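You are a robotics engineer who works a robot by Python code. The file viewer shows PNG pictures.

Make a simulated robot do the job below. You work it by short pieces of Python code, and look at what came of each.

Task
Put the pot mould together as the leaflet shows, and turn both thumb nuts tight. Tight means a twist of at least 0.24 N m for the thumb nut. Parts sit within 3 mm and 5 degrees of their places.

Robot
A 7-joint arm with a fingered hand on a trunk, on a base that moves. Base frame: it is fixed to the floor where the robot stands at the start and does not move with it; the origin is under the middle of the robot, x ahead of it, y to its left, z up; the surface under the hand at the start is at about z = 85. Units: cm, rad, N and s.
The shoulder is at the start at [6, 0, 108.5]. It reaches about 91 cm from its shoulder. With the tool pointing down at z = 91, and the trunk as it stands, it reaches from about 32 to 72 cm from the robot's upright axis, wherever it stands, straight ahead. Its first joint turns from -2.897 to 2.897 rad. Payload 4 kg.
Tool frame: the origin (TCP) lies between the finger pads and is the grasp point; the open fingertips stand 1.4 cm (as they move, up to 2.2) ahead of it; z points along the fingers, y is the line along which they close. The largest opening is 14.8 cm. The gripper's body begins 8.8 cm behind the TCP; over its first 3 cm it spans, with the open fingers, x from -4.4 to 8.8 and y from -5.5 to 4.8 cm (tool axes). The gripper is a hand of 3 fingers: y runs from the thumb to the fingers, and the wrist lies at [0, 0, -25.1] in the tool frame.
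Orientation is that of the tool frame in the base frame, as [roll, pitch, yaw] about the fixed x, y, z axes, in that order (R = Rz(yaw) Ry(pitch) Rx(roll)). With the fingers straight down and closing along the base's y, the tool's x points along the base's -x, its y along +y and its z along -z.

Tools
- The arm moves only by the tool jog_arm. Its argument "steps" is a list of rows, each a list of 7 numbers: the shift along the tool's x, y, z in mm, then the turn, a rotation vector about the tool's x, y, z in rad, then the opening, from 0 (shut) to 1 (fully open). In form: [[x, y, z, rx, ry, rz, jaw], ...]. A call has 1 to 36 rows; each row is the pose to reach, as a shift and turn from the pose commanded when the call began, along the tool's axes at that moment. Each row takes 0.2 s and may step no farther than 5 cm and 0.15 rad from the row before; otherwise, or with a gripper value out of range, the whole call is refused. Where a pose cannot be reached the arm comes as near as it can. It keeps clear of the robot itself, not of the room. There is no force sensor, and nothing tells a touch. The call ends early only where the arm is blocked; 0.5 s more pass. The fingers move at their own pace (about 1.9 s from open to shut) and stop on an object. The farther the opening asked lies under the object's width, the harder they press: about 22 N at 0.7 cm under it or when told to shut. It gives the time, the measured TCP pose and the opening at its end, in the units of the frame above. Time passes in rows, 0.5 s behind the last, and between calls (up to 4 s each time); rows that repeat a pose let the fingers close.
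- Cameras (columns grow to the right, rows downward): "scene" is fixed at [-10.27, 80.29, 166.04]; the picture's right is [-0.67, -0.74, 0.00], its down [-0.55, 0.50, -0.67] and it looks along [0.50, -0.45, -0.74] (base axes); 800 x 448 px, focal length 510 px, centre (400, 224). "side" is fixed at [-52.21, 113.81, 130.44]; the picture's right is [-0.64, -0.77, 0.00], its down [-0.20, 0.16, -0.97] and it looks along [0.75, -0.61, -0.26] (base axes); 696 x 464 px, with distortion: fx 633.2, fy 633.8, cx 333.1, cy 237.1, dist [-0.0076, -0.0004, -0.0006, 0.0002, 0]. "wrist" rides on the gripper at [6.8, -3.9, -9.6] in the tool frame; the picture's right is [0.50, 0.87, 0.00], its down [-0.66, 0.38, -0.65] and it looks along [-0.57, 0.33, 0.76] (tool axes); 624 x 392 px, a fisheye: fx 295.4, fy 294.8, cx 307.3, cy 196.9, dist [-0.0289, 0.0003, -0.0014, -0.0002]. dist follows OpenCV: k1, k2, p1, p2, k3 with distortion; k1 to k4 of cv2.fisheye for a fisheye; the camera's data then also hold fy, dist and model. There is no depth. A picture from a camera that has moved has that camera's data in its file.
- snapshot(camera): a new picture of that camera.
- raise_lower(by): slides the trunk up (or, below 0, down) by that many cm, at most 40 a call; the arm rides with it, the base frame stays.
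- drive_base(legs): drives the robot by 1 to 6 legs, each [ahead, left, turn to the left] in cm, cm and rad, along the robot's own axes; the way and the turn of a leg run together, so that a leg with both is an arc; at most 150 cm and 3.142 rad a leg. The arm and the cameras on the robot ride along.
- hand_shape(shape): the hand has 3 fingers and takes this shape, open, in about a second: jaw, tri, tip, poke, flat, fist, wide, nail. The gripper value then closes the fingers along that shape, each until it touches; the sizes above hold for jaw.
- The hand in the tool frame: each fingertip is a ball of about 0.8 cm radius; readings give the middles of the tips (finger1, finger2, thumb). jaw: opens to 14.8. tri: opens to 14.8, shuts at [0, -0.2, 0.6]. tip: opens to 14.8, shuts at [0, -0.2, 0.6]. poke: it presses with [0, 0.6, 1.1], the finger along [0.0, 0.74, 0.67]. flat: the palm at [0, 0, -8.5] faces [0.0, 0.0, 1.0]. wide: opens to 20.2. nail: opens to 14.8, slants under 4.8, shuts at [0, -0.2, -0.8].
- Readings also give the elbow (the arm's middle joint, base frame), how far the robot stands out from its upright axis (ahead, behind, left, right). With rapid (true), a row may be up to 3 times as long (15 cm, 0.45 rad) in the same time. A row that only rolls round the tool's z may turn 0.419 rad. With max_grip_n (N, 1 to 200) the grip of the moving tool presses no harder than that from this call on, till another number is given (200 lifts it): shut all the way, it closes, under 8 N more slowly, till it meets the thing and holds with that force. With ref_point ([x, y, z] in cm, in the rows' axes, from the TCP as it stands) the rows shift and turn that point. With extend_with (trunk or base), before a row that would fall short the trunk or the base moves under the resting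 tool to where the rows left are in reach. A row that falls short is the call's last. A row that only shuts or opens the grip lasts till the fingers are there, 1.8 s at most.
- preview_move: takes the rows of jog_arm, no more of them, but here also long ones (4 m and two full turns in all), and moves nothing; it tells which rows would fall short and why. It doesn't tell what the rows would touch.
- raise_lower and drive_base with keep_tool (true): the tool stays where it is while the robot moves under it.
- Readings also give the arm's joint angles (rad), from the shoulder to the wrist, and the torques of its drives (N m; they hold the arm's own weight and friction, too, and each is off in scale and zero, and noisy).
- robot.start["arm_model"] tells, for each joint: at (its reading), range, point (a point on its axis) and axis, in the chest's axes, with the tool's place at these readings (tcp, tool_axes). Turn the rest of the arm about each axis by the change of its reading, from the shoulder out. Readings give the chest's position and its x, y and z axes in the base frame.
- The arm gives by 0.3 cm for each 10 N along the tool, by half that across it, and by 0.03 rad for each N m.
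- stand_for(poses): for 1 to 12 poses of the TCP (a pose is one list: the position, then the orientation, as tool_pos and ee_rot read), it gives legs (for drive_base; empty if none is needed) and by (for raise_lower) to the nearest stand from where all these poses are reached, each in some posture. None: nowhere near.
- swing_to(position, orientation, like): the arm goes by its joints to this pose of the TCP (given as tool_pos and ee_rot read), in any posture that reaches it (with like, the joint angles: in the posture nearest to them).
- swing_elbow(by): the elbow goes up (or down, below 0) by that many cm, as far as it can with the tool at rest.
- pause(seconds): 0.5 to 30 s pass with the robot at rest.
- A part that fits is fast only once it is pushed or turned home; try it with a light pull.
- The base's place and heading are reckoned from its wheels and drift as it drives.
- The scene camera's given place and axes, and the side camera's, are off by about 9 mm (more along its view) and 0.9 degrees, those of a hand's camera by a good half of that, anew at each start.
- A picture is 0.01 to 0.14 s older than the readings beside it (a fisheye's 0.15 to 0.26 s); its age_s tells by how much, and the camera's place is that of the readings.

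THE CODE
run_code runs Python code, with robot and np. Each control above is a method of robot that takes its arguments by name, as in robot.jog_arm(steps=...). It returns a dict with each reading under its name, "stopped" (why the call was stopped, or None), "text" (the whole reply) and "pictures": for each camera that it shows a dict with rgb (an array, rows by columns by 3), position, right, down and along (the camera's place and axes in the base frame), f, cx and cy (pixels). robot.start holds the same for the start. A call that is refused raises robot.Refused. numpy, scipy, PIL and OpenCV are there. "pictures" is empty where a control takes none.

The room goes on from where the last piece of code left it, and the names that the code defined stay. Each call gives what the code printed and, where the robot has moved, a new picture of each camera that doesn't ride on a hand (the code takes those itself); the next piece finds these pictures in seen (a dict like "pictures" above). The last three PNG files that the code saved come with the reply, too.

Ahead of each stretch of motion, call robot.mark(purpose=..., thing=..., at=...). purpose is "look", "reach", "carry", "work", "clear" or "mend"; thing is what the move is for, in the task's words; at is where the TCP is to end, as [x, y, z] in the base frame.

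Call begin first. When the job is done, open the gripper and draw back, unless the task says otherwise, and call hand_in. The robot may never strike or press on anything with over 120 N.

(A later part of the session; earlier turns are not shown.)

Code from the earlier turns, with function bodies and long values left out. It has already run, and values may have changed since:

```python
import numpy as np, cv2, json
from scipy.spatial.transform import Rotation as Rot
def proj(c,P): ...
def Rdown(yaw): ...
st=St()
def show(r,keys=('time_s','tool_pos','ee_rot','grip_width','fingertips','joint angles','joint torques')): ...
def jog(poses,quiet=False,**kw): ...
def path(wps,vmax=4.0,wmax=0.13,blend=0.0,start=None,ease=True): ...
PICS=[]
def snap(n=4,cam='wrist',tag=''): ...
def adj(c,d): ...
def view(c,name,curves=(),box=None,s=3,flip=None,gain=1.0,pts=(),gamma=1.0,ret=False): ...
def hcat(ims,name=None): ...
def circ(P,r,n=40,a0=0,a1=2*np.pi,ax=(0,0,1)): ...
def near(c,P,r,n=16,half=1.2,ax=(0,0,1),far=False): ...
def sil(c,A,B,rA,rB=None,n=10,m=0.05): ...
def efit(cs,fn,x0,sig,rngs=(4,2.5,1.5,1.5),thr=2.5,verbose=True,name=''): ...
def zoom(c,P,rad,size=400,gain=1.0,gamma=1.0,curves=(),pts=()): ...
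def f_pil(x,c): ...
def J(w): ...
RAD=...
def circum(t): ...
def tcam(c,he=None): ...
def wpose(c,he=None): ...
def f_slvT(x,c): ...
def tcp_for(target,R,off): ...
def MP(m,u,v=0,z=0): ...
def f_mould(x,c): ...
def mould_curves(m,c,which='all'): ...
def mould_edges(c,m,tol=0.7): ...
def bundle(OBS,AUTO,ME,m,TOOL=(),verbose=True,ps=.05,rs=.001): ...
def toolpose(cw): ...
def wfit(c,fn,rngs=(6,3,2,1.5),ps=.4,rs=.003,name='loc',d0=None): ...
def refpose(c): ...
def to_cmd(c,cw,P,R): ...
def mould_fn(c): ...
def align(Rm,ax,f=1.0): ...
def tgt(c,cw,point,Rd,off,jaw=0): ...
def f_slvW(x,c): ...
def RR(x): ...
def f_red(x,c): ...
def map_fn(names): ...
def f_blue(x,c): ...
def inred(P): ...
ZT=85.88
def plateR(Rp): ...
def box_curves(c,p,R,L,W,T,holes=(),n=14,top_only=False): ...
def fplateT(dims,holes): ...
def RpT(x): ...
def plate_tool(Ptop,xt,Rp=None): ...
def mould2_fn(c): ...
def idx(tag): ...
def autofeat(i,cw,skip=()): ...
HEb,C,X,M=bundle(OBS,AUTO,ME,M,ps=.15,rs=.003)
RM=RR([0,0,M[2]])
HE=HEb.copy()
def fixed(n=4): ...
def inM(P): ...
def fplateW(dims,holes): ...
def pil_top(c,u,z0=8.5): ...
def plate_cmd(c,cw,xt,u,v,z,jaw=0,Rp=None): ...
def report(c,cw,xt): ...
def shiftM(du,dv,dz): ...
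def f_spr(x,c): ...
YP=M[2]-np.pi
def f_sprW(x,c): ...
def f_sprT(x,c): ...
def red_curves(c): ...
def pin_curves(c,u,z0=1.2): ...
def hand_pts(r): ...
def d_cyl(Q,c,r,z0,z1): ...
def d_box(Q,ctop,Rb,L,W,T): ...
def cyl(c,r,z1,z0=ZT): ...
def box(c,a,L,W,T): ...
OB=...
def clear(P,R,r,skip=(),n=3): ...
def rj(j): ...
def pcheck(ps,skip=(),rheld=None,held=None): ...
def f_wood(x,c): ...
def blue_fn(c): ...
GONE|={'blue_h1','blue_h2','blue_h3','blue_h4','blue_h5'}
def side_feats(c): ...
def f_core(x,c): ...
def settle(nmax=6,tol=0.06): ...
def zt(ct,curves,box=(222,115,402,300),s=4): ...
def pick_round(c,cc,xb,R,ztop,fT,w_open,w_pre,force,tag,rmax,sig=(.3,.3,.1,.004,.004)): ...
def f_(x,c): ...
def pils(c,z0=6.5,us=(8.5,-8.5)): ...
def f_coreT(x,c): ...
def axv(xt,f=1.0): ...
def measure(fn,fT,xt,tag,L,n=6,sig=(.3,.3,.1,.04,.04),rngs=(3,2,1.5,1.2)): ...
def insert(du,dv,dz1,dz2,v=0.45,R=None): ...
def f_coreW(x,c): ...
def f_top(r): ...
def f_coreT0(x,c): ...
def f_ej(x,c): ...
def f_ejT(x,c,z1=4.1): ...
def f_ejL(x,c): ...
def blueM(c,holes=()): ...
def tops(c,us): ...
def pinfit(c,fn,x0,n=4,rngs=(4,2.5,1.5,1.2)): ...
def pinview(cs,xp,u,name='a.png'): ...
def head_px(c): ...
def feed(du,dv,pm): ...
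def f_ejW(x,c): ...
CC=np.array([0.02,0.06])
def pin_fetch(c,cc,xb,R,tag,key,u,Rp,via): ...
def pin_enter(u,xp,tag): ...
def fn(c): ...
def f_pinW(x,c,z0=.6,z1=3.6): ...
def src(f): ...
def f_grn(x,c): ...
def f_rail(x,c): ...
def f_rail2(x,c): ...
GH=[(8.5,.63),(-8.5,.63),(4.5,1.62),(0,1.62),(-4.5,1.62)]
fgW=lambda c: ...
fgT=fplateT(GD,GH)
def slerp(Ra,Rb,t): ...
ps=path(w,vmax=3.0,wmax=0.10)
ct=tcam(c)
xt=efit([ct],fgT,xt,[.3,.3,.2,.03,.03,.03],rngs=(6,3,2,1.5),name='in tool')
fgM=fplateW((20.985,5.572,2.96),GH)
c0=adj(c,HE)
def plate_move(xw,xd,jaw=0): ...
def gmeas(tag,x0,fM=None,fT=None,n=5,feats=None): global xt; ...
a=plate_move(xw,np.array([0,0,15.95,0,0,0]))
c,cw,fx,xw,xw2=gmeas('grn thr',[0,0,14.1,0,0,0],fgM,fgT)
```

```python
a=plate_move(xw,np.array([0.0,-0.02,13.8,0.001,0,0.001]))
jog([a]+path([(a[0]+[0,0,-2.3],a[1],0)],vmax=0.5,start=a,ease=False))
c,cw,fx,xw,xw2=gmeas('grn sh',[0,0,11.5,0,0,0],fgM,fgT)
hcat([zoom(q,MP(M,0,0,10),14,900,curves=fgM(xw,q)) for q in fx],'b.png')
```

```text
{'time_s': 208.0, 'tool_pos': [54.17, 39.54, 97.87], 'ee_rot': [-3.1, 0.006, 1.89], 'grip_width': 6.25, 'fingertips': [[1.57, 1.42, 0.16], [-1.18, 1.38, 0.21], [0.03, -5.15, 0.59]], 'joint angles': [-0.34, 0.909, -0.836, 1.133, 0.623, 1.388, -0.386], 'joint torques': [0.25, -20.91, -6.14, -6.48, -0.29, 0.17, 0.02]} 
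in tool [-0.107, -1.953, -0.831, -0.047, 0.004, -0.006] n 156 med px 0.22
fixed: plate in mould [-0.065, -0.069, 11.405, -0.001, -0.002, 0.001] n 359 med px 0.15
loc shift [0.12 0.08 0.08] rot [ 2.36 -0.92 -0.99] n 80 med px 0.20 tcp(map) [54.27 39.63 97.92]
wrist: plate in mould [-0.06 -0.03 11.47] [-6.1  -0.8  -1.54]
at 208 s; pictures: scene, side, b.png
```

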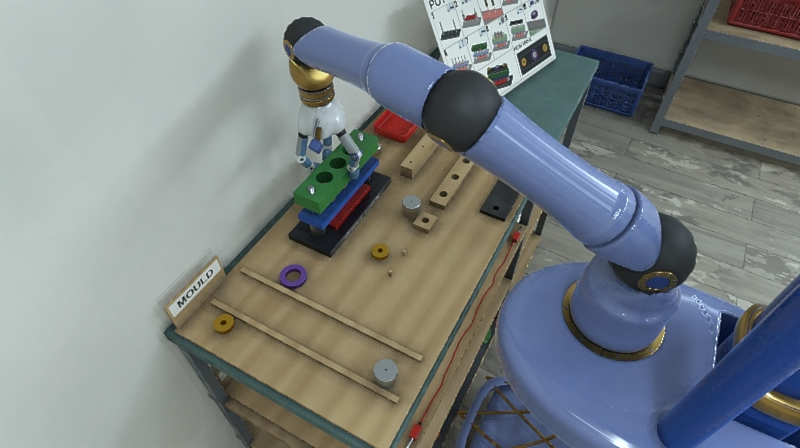

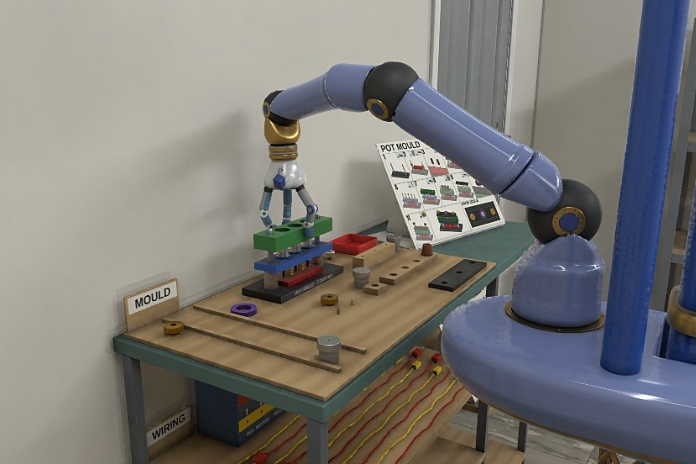

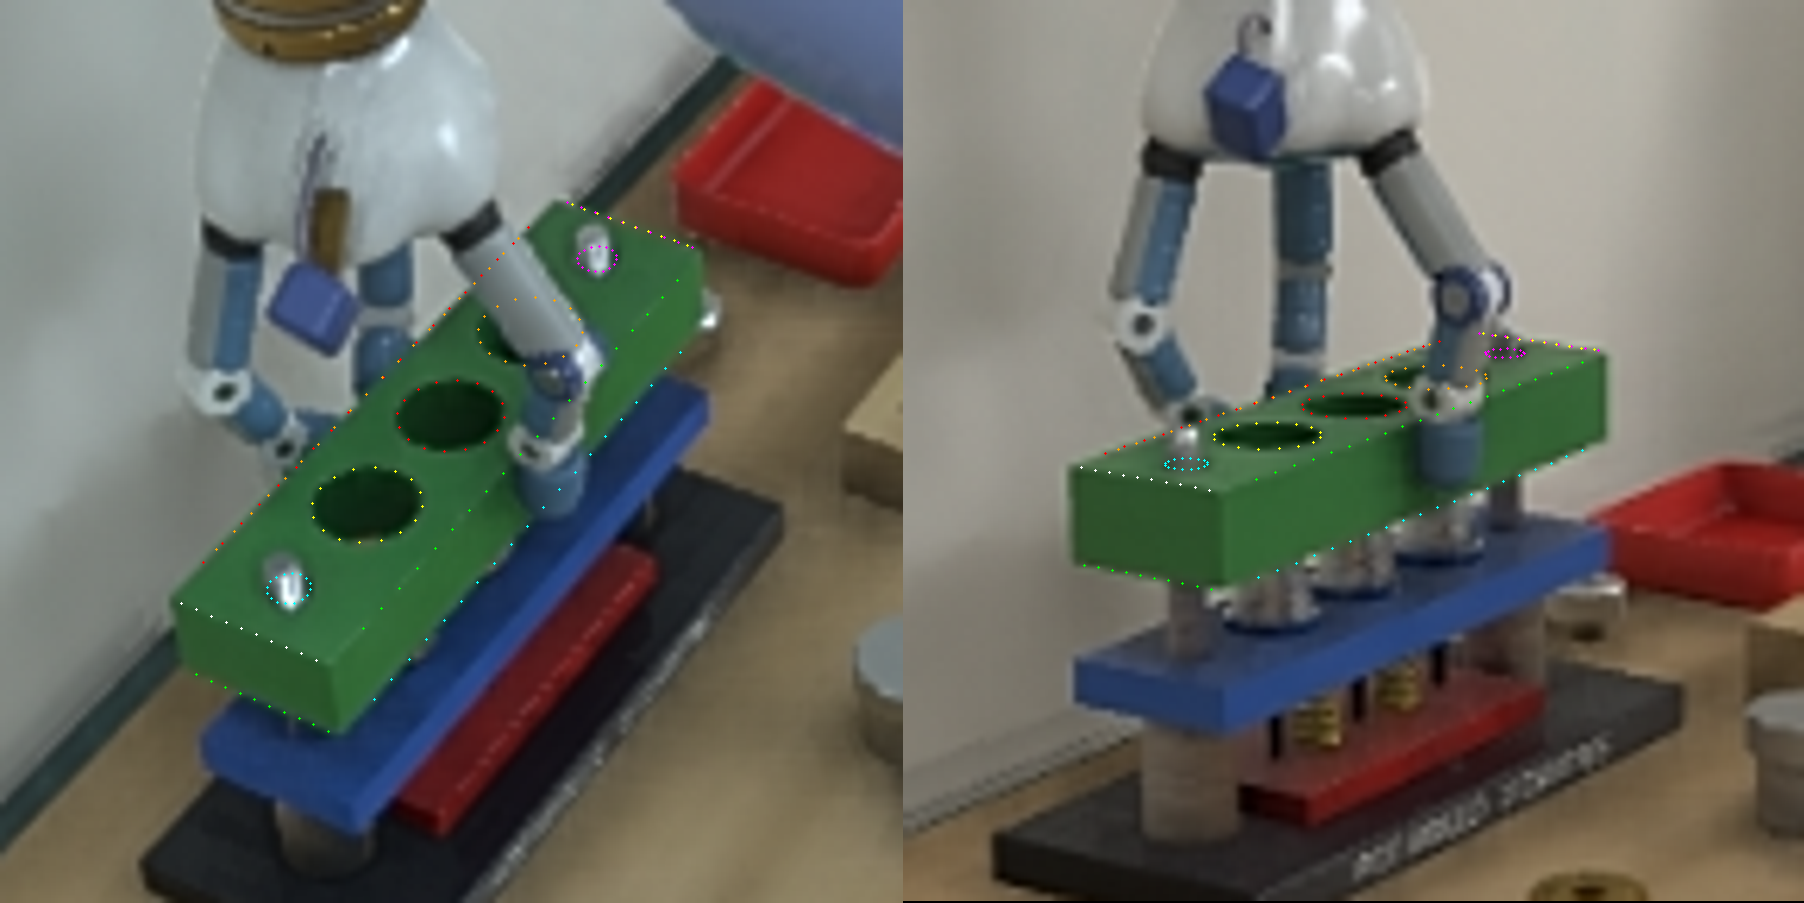

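```python
insert(0.03,0.03,0.5,3.1,v=0.6)
c,cw,fx,xw,xw2=gmeas('grn home',[0,0,8.46,0,0,0],fgM,fgT)
hcat([zoom(q,MP(M,0,0,8),14,900,curves=fgM(xw,q)) for q in fx],'b.png')
```

```text
{'time_s': 209.7, 'tool_pos': [54.18, 39.68, 94.89], 'ee_rot': [-3.1, 0.006, 1.89], 'grip_width': 6.26, 'fingertips': [[1.57, 1.42, 0.16], [-1.23, 1.33, 0.12], [0.03, -5.15, 0.59]], 'joint angles': [-0.342, 0.937, -0.812, 1.175, 0.634, 1.321, -0.394], 'joint torques': [0.48, -18.14, -4.78, -5.9, -0.1, 0.18, 0.04]} 
in tool [-0.101, -1.95, -0.838, -0.042, 0.005, -0.006] n 154 med px 0.20
fixed: plate in mould [0.002, -0.054, 8.45, -0.004, -0.002, -0.001] n 372 med px 0.17
loc shift [-0.03 -0.07 -0.05] rot [ 0.91 -0.8  -0.72] n 80 med px 0.12 tcp(map) [54.24 39.69 94.9 ]
wrist: plate in mould [ 0.02 -0.03  8.46] [ 0.07 -0.72 -2.7 ]
at 210 s; pictures: scene, side, b.png
```

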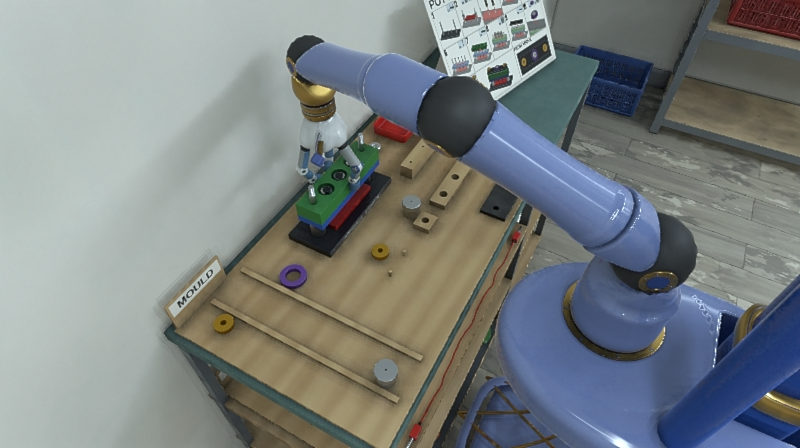

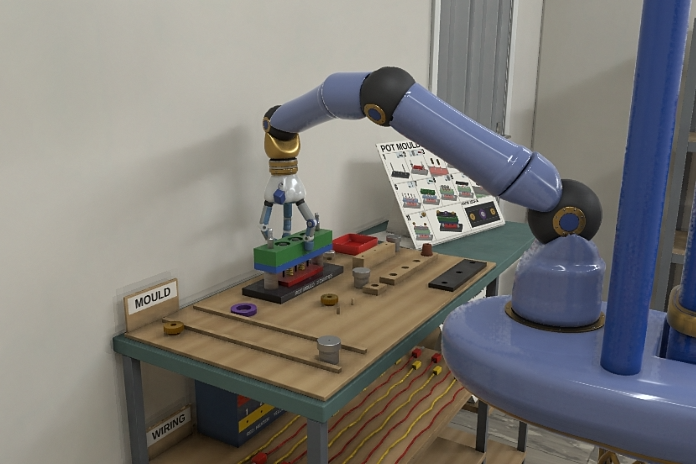

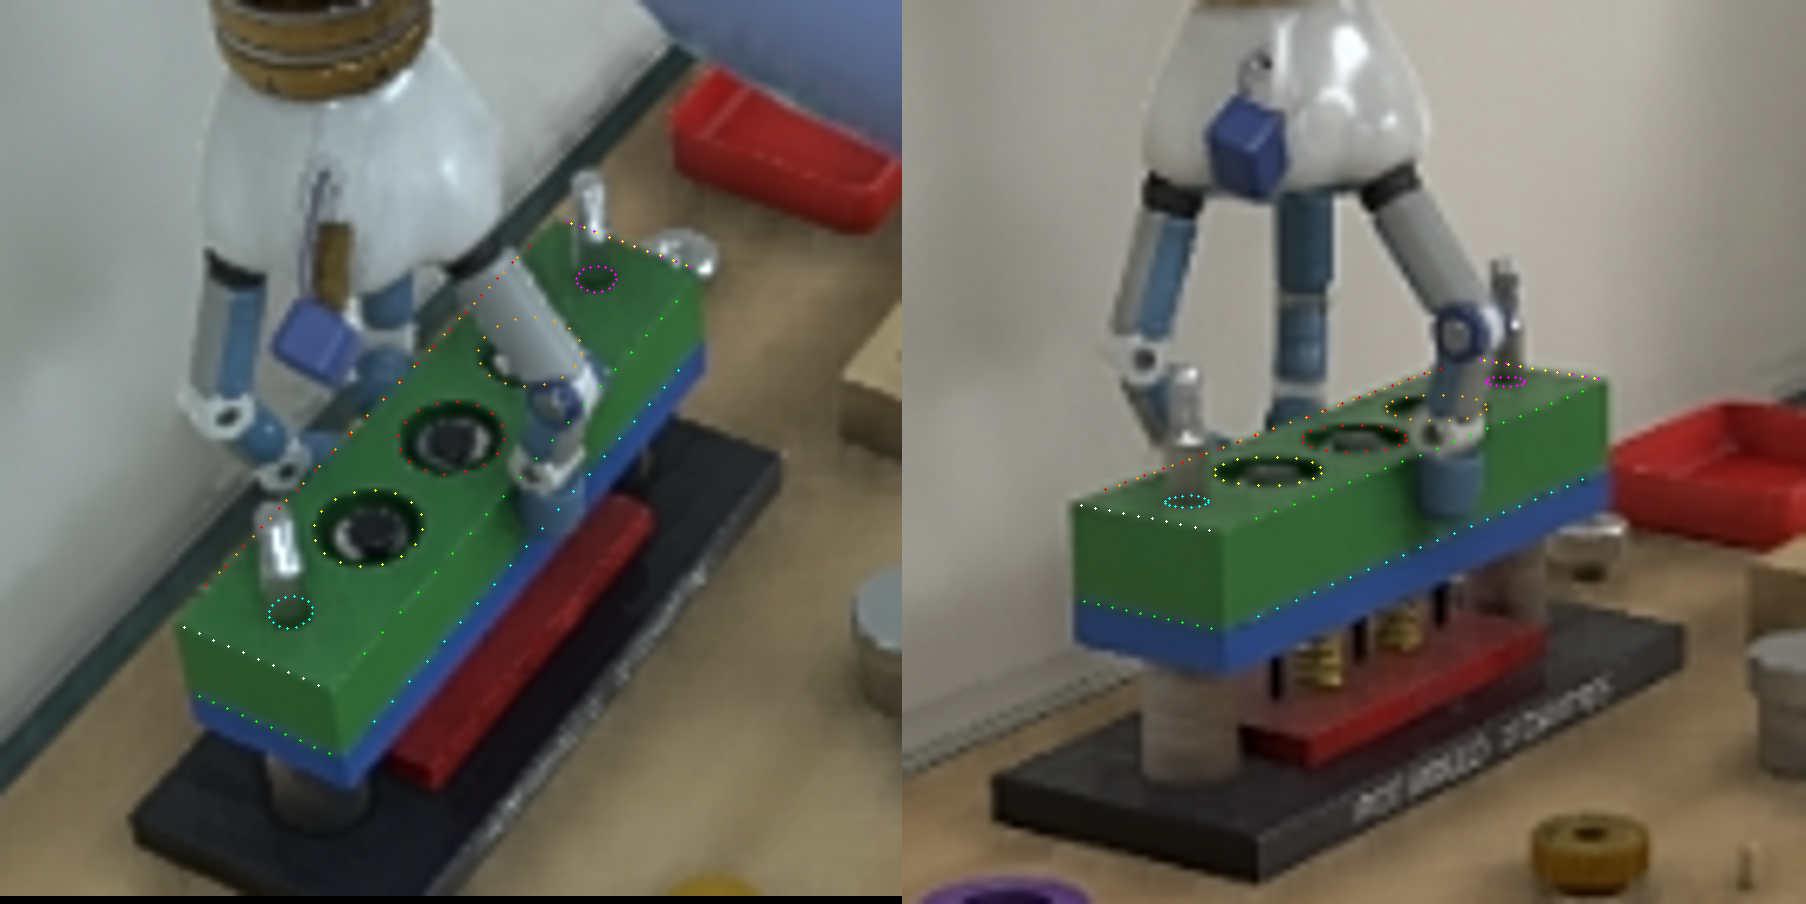

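```python
ZG=8.45; GO=np.array([0.0,-0.05])
OB['grnM']=box(MP(M,*GO,ZG),RM,21,5.6,3.0)
def f_insW(x,c):
    P=np.array(x[:3]); rf,tf,rb=x[3:6]
    out=[circ(P,rf,24)]+sil(c,P-[0,0,.1],P-[0,0,tf-.1],rf,n=4)+[near(c,P-[0,0,tf],rf,10,1.0)]
    out+=sil(c,P-[0,0,tf+.7],[P[0],P[1],ZT+.2],rb,n=6)+[near(c,[P[0],P[1],ZT],rb,10,1.0)]
    return out
res=[]
for k,cs_ in(('insB',fx+[C[10]]),('insA',fx)):
    x=efit(cs_,f_insW,[*X[k],1.89,1.0,1.6],[.2,.2,.2,.1,.4,.2],rngs=(3,2,1.5,1.2),name=k)
    res+=[zoom(q,X[k]-[0,0,1.5],4,380,curves=f_insW(x,q),gamma=.8) for q in cs_]
hcat(res,'a.png')
ids=[i for i,q in enumerate(PICS) if q['cam']=='wrist' and 20<proj(adj(q,HE),X['insC'])[0][0]<600 and 20<proj(adj(q,HE),X['insC'])[0][1]<370]
print([(i,PICS[i]['tag'],round(float(np.linalg.norm(PICS[i]['position']-X['insC'])))) for i in ids if np.linalg.norm(PICS[i]['position']-X['insC'])<32])
```

```text
insB [18.268, 57.266, 89.589, 1.866, 1.199, 1.576] n 170 med px 0.24
insA [41.917, 29.337, 89.539, 1.899, 1.091, 1.607] n 116 med px 0.20
[(27, 'sprA pre', 28), (28, 'sprA at', 26), (29, 'sprA grip', 26), (30, 'sprA grip2', 26), (31, 'sprA lift', 27), (44, 'core1 pre', 30), (45, 'core1 at', 28), (46, 'core1 grip', 28), (50, 'core2 pre', 29), (51, 'core2 at', 27), (52, 'core2 grip', 28), (56, 'core3 pre', 25), (57, 'core3 at', 23), (58, 'core3 grip', 23), (63, 'ej1 pre', 25), (64, 'ej1 at', 23), (65, 'ej1 grip', 23), (66, 'ej1 out', 25), (71, 'ej2 pre', 23), (72, 'second ejector pin at', 21), (73, 'second ejector pin grip', 21), (78, 'ej3 pre', 20), (79, 'third ejector pin at', 17), (80, 'third ejector pin grip', 17)]
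at 210 s; pictures: a.png
```

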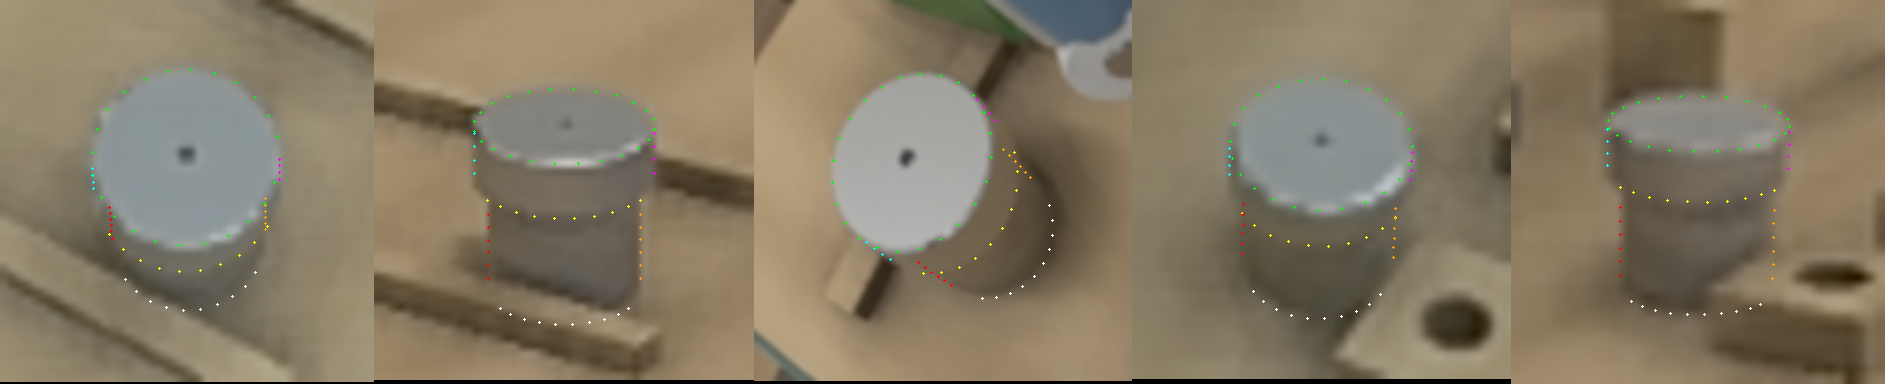

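```python
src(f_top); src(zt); print(CC, RAD)
for k,p in(('insA',[41.91,29.33,89.55]),('insB',[18.268,57.27,89.58])): X[k]=np.array(p)
Rv=Rdown(YP); ZI=0.2; wo=5.3
Pa=tcp_for(X['insA'],Rv,[*CC,ZI]); print(clear(Pa,Rv,rj(J(wo)),skip=('insA',),n=4))
p1=st.p+shiftM(0,-0.35,0)
w=[(p1+[0,0,3.2],st.R,J(9.8)),(MP(M,-1,-4,14),Rv,J(8)),(Pa+[0,0,9],Rv,J(wo)),(Pa+[0,0,3.6],Rv,J(wo))]
rel=[(p1,st.R,J(8.5)),(p1,st.R,J(9.8)),(p1,st.R,J(9.8))]
ps=path(w,start=rel[-1]); pcheck(ps[1:] if False else rel[-1:]+ps,skip=('grnM',)); print([clear(q[0],q[1],rj(q[2]),n=1) for q in rel[-1:]+ps])
```

```text
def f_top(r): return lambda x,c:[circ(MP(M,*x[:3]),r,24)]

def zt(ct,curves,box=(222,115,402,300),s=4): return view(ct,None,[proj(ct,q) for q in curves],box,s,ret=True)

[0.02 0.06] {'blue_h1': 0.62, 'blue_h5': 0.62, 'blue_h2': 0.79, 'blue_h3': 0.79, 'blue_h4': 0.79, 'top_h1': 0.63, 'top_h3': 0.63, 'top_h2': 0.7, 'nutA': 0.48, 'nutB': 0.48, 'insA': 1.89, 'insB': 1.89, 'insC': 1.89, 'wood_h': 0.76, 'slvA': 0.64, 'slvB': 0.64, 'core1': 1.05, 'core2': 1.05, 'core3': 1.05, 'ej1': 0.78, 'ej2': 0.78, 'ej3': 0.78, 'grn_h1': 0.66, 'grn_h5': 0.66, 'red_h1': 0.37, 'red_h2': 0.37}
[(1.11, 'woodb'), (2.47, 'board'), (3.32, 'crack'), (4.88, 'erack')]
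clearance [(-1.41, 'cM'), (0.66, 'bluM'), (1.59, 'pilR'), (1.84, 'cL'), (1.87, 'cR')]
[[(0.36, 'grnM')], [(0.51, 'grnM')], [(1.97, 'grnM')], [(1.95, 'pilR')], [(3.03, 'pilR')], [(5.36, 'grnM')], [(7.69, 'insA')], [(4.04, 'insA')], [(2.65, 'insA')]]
at 210 s; pictures: none, as the robot has not moved
```

```python
robot.mark(purpose='clear',thing='green cavity plate',at=(p1+[0,0,3.2]).tolist())
r=jog(rel)
assert r['grip_width']>9.3
robot.mark(purpose='reach',thing='cavity insert',at=Pa.tolist())
jog(ps)
c=snap(5,tag='insA pre'); c0=adj(c,HE)
def f_insP(x,c):
    P=np.array(x[:3]); return [circ(P,1.89,32),circ(P,.2,8)]+sil(c,P-[0,0,.15],P-[0,0,1.05],1.9,n=4)
xb=efit([c0],f_insP,X['insA'],[.5,.5,.1],rngs=(8,4,2,1.5),name='insert (reading frame)')
hcat([view(c0,None,[proj(c0,q) for q in f_insP(xb,c0)],(0,0,624,392),2.2,ret=True)],'a.png')
fx=fixed(5); xw=efit(fx,fgM,[0,0,8.45,0,0,0],[.4,.4,.4,.03,.03,.03],rngs=(3,2,1.5,1.2),name='fixed: green in mould')
```

```text
{'time_s': 211.8, 'tool_pos': [53.9, 39.53, 94.83], 'ee_rot': [-3.095, 0.004, 1.89], 'grip_width': 10.02, 'fingertips': [[4.87, 2.89, 0.63], [-4.86, 2.91, 0.54], [0.06, -5.65, 0.6]], 'joint angles': [-0.346, 0.93, -0.812, 1.192, 0.63, 1.314, -0.4], 'joint torques': [-0.01, -16.89, -4.62, -4.87, 0.0, 0.1, 0.06]} 
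{'time_s': 214.5, 'tool_pos': [41.8, 29.19, 93.42], 'ee_rot': [-3.139, 0.001, 1.897], 'grip_width': 5.16, 'fingertips': [[2.92, 1.73, 0.58], [-2.91, 1.7, 0.56], [0.0, -3.37, 0.63]], 'joint angles': [-0.475, 0.574, -0.902, 1.918, 0.562, 0.927, -0.682], 'joint torques': [0.03, -10.68, -3.57, -5.01, 0.06, 0.1, 0.08]} 
insert (reading frame) [41.926, 29.458, 89.555] n 48 med px 0.37
fixed: green in mould [0.007, -0.082, 8.467, -0.001, -0.003, 0.002] n 396 med px 0.16
at 215 s; pictures: scene, side, a.png
```

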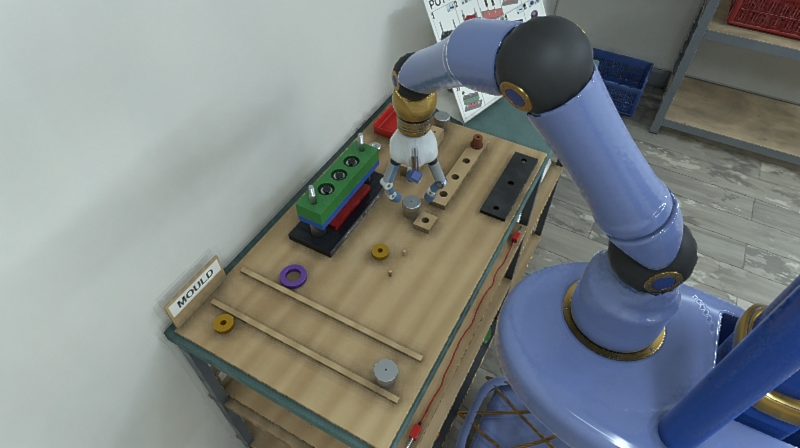

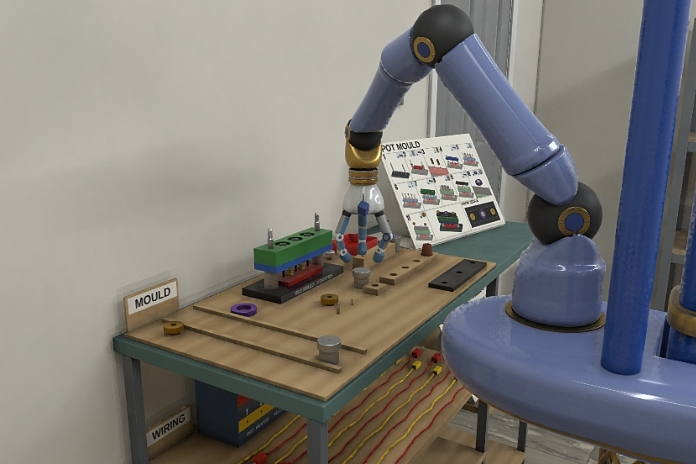

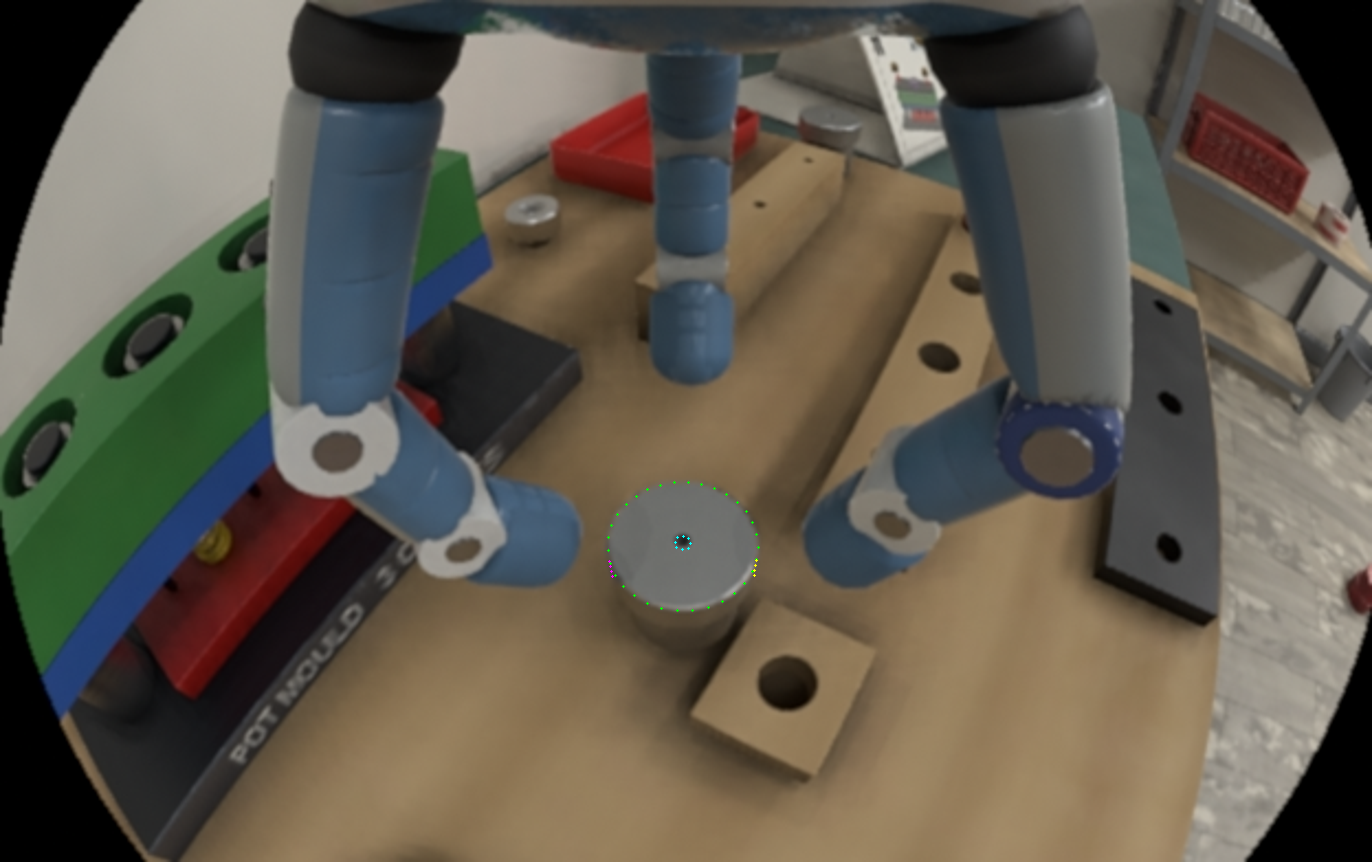

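```python
def fI(x,c):
    P=np.array(x[:3]); a=axv(x); a=a/np.linalg.norm(a)
    return [circ(P,1.89,32,ax=a),circ(P,.2,10,ax=a),near(c,P+a*1.2,1.88,10,.6,ax=a),near(c,P+a*3.68,1.57,10,.6,ax=a)]
xt,ims=pick_round(c,c0,xb,Rv,ZI,fI,wo,4.4,14,'insA',2.75)
hcat(ims,'a.png'); show(st.last)
```

```text
in tool [-0.087, 0.169, 0.239, -0.001, 0.004] n 53 med px 0.37
{'time_s': 217.4, 'tool_pos': [41.85, 29.21, 89.67], 'ee_rot': [-3.139, 0.001, 1.897], 'grip_width': 3.46, 'fingertips': [[2.24, 1.26, 0.5], [-2.09, 1.19, 0.67], [-0.02, -2.26, 0.45]], 'joint angles': [-0.433, 0.644, -0.85, 1.946, 0.644, 0.85, -0.745], 'joint torques': [-0.01, -12.24, -3.81, -4.28, 0.07, 0.0, 0.05]} 
in tool [0.069, 0.108, 0.225, 0.016, 0.026] n 53 med px 0.38
{'time_s': 217.4, 'tool_pos': [41.85, 29.21, 89.67], 'ee_rot': [-3.139, 0.001, 1.897], 'grip_width': 3.46, 'fingertips': [[2.24, 1.26, 0.5], [-2.09, 1.19, 0.67], [-0.02, -2.26, 0.45]], 'joint angles': [-0.433, 0.644, -0.85, 1.946, 0.644, 0.85, -0.745], 'joint torques': [-0.01, -12.24, -3.81, -4.28, 0.07, 0.0, 0.05]}
at 217 s; pictures: scene, side, a.png
```

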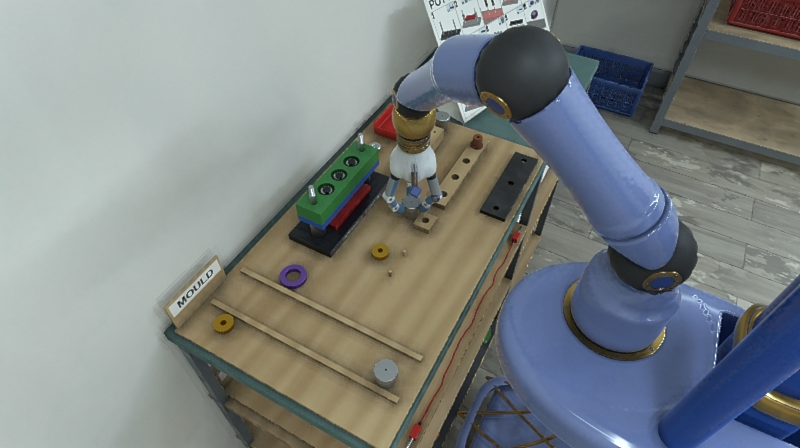

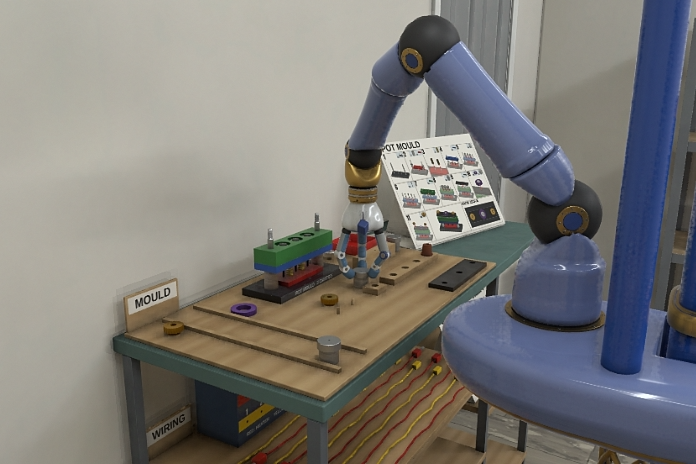

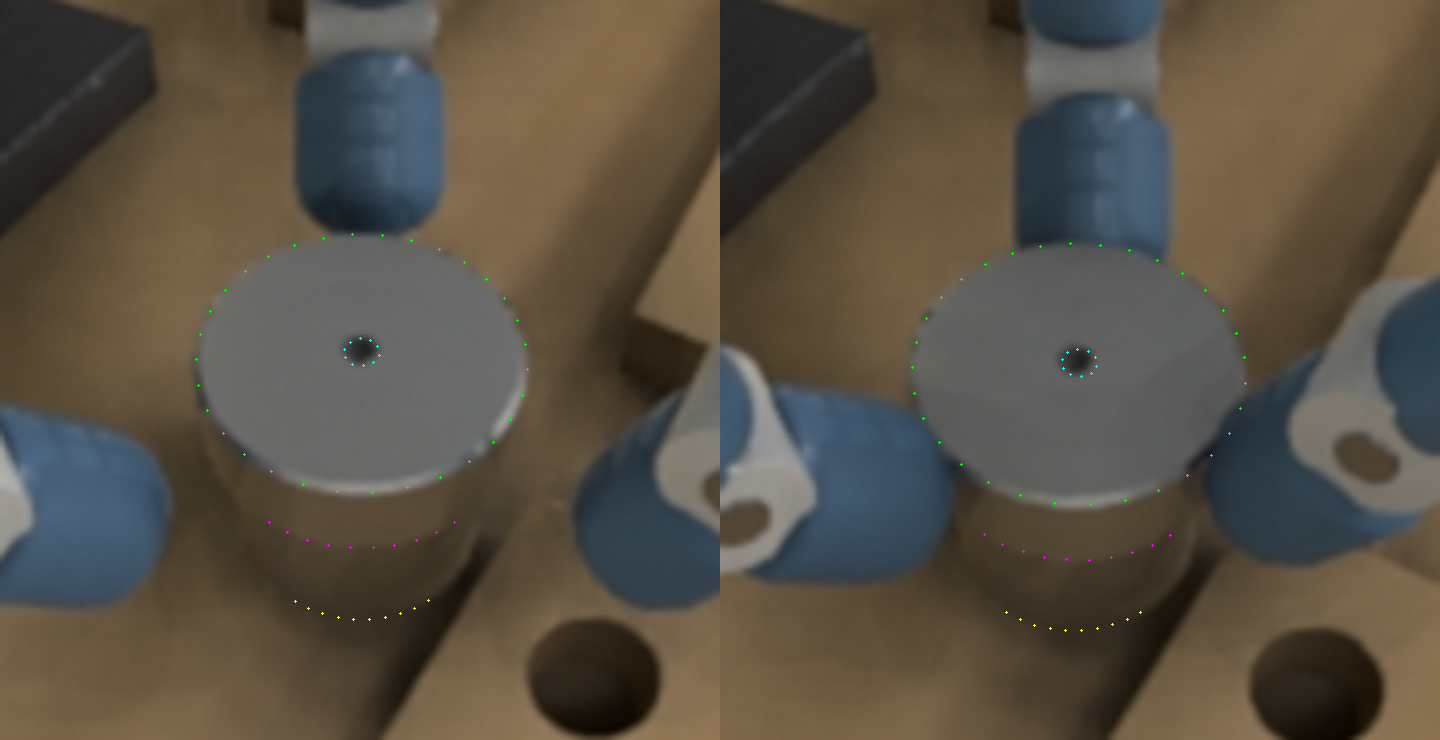

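```python
OB.pop('insA',None); GONE.add('insA')
HI=3.68
def grnM(c,holes=(4.5,0,-4.5)): return box_curves(c,MP(M,*GO,ZG),RM,21.0,5.6,3.0,[(u,1.62) for u in holes],n=24)
def f_insM(x,c):
    up=RM@np.array([x[3],-x[4],1.]); up/=np.linalg.norm(up); B=MP(M,*x[:3]); T=B+up*HI
    out=[circ(T,1.89,28,ax=up),circ(T,.2,8,ax=up),near(c,B,1.57,12,1.1,ax=up)]
    out+=sil(c,B+up*.2,B+up*1.9,1.585,n=6)
    return out
def ins_meas(tag,x0,fn,n=5):
    c=snap(n,tag=tag); cw=wfit(c,fn); fx=fixed(n); cs=[cw]+fx
    x=efit(cs,f_insM,x0,[.4,.4,.4,.03,.03],rngs=(4,2.5,1.5,1.2),name='insert bottom u,v,z,lean')
    return c,cw,cs,x
def ins_view(cs,x,u,name='a.png'):
    hcat([zoom(q,MP(M,x[0],x[1],x[2]+1),5,620,curves=f_insM(x,q)+[circ(MP(M,GO[0]+u,GO[1],ZG),1.62,24)]) for q in cs],name)
Pov=tcp_for(MP(M,*GO,ZG+HI+0.9),Rv,xt[:3])
w=[(st.p+[0,0,2.5],Rv,0),(MP(M,-4,-9,12.0),Rv,0),(Pov+shiftM(0,-3.5,.7),Rv,0),(Pov,Rv,0)]
ps=path(w,vmax=3.0)
pp=np.array([[xt[0]+1.6*np.cos(t),xt[1]+1.6*np.sin(t),xt[2]+HI] for t in np.arange(0,6.28,.4)])
pcheck(ps,rheld=2.6,held=(pp,0),skip=('board',))
robot.mark(purpose='carry',thing='cavity insert',at=MP(M,*GO,10.2).tolist())
jog(ps)
fn=lambda c: grnM(c,(4.5,-4.5))+pil_top(c,-8.5,9.0)+side_feats(c)
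c,cw,cs,xi=ins_meas('insA over',[*GO,ZG+.9,0,0],fn)
ins_view(cs,xi,0)
hcat([view(cw,None,[proj(cw,q) for q in fn(cw)],(0,0,624,392),2.2,ret=True)],'b.png')
```

```text
clearance [(0.71, 'woodb'), (0.9, 'grnM'), (1.37, 'cM'), (2.2, 'cL'), (2.21, 'cR')]
{'time_s': 219.8, 'tool_pos': [52.18, 38.81, 100.41], 'ee_rot': [-3.137, 0.001, 1.897], 'grip_width': 3.48, 'fingertips': [[2.21, 1.26, 0.48], [-2.06, 1.06, 0.58], [-0.01, -2.17, 0.54]], 'joint angles': [-0.398, 0.791, -0.85, 1.278, 0.581, 1.326, -0.414], 'joint torques': [-0.49, -16.65, -4.75, -5.56, 0.07, 0.0, 0.04]} 
loc shift [0.08 0.08 0.09] rot [ 1.75 -0.28  1.66] n 188 med px 0.32 tcp(map) [ 52.15  38.87 100.48]
insert bottom u,v,z,lean [0.102, -0.246, 9.255, -0.021, 0.028] n 166 med px 0.24
at 220 s; pictures: scene, side, a.png, b.png
```

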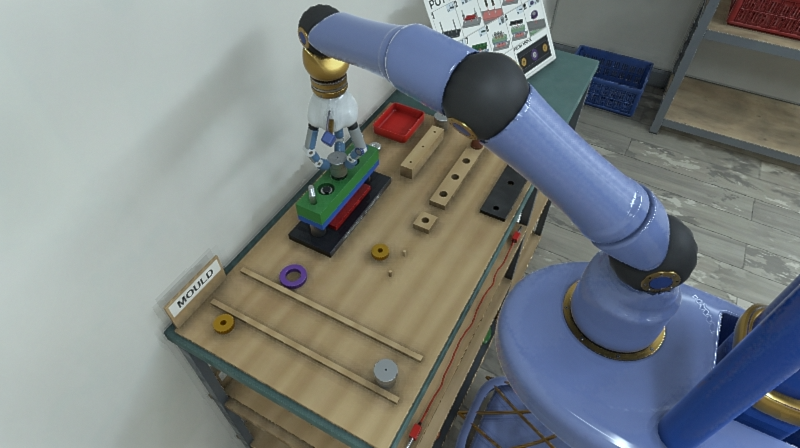

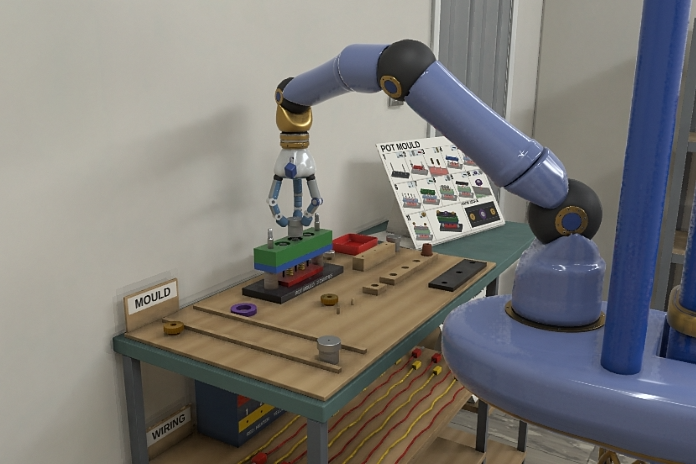

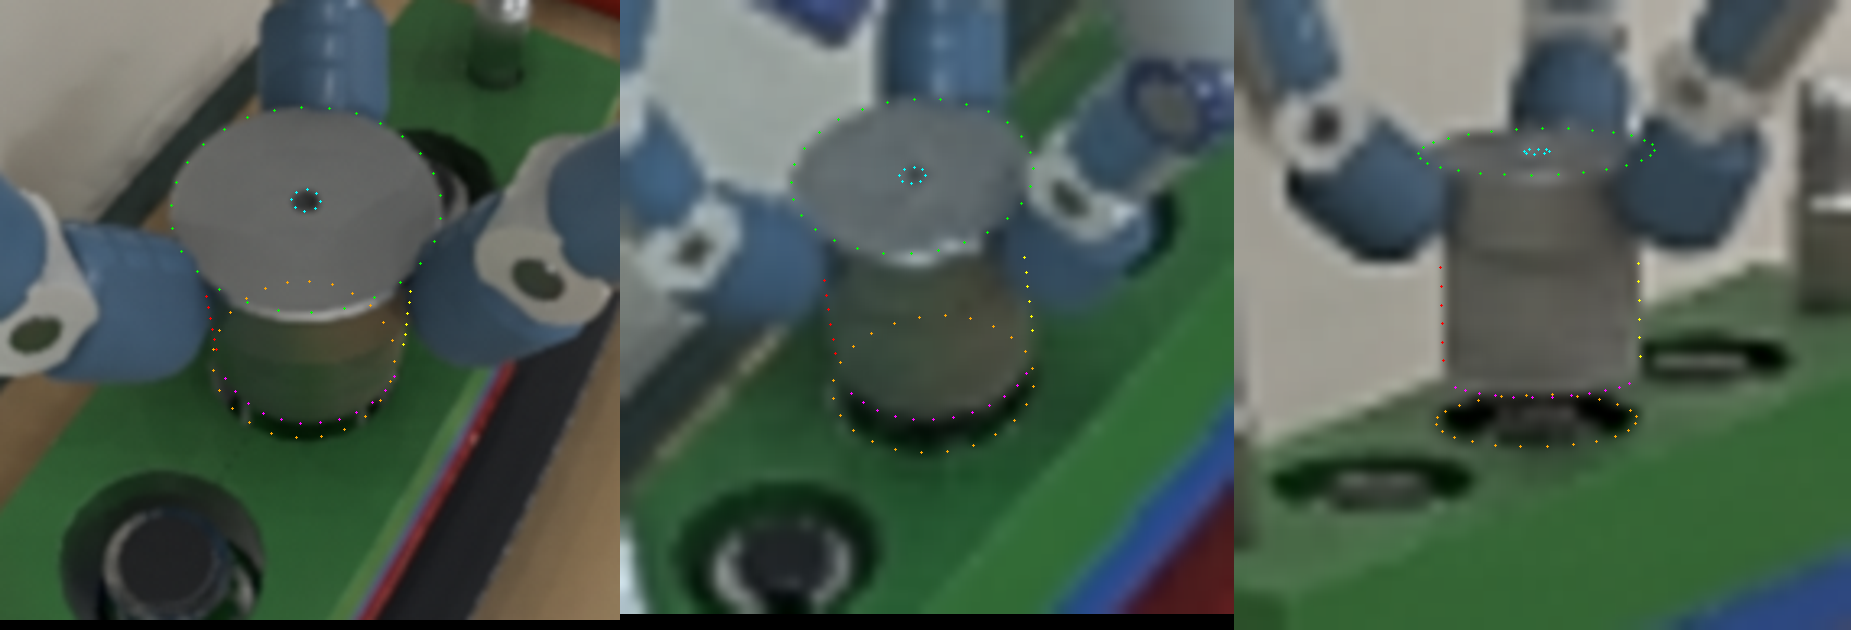

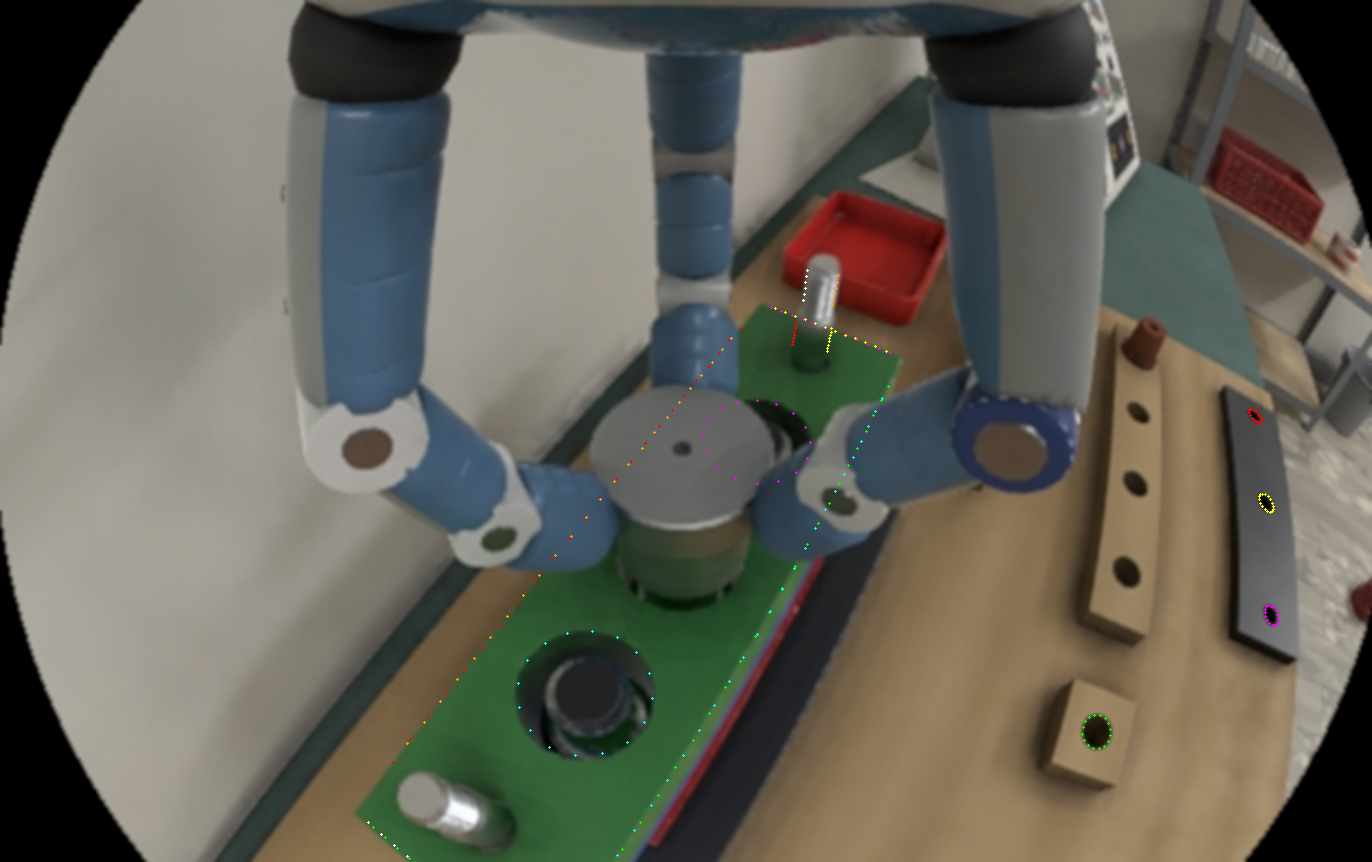

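```python
def fI2(x,c):
    P=np.array(x[:3]); a=axv(x); a=a/np.linalg.norm(a); 
    return [circ(P+a*x[6],x[5],64,ax=a),circ(P,.19,14,ax=a)]
ims=[]
cat=tcam(PICS[idx('insA at')]); 
x0=efit([cat],fI2,[-.087,.169,.239,0,0,1.89,0.05],[.3,.3,.05,.003,.003,.05,.1],rngs=(2,1.5,1.2),name='at'); ims.append(zt(cat,fI2(x0,cat),(255,140,375,290),5))
for tag in('insA grip','insA over'):
    q=tcam(PICS[idx(tag)]); x=efit([q],fI2,[.05,.1,.23,0,0,x0[5],x0[6]],[.3,.3,.3,.06,.06,.001,.001],rngs=(3,2,1.5,1.2),name=tag)
    g=np.array(x[:3]); a=axv(x); ims.append(zt(q,fI2(x,q)+[near(q,g+a*1.2,1.88,10,.6,ax=a),near(q,g+a*3.68,1.57,10,.6,ax=a)],(255,140,375,290),5))
hcat(ims,'a.png')
hcat([zoom(cs[2],MP(M,0,0,10.5),3.5,900),zoom(cs[0],MP(M,0,0,10),4,900,gamma=.7)],'b.png')
```

```text
at [-0.11, 0.214, 0.242, 0.002, 0.001, 1.925, 0.067] n 72 med px 0.18
insA grip [-0.146, 0.244, 0.498, -0.002, 0.049, 1.925, 0.067] n 75 med px 0.34
insA over [0.076, 0.199, 0.162, 0.002, -0.001, 1.925, 0.067] n 69 med px 0.15
at 220 s; pictures: a.png, b.png
```

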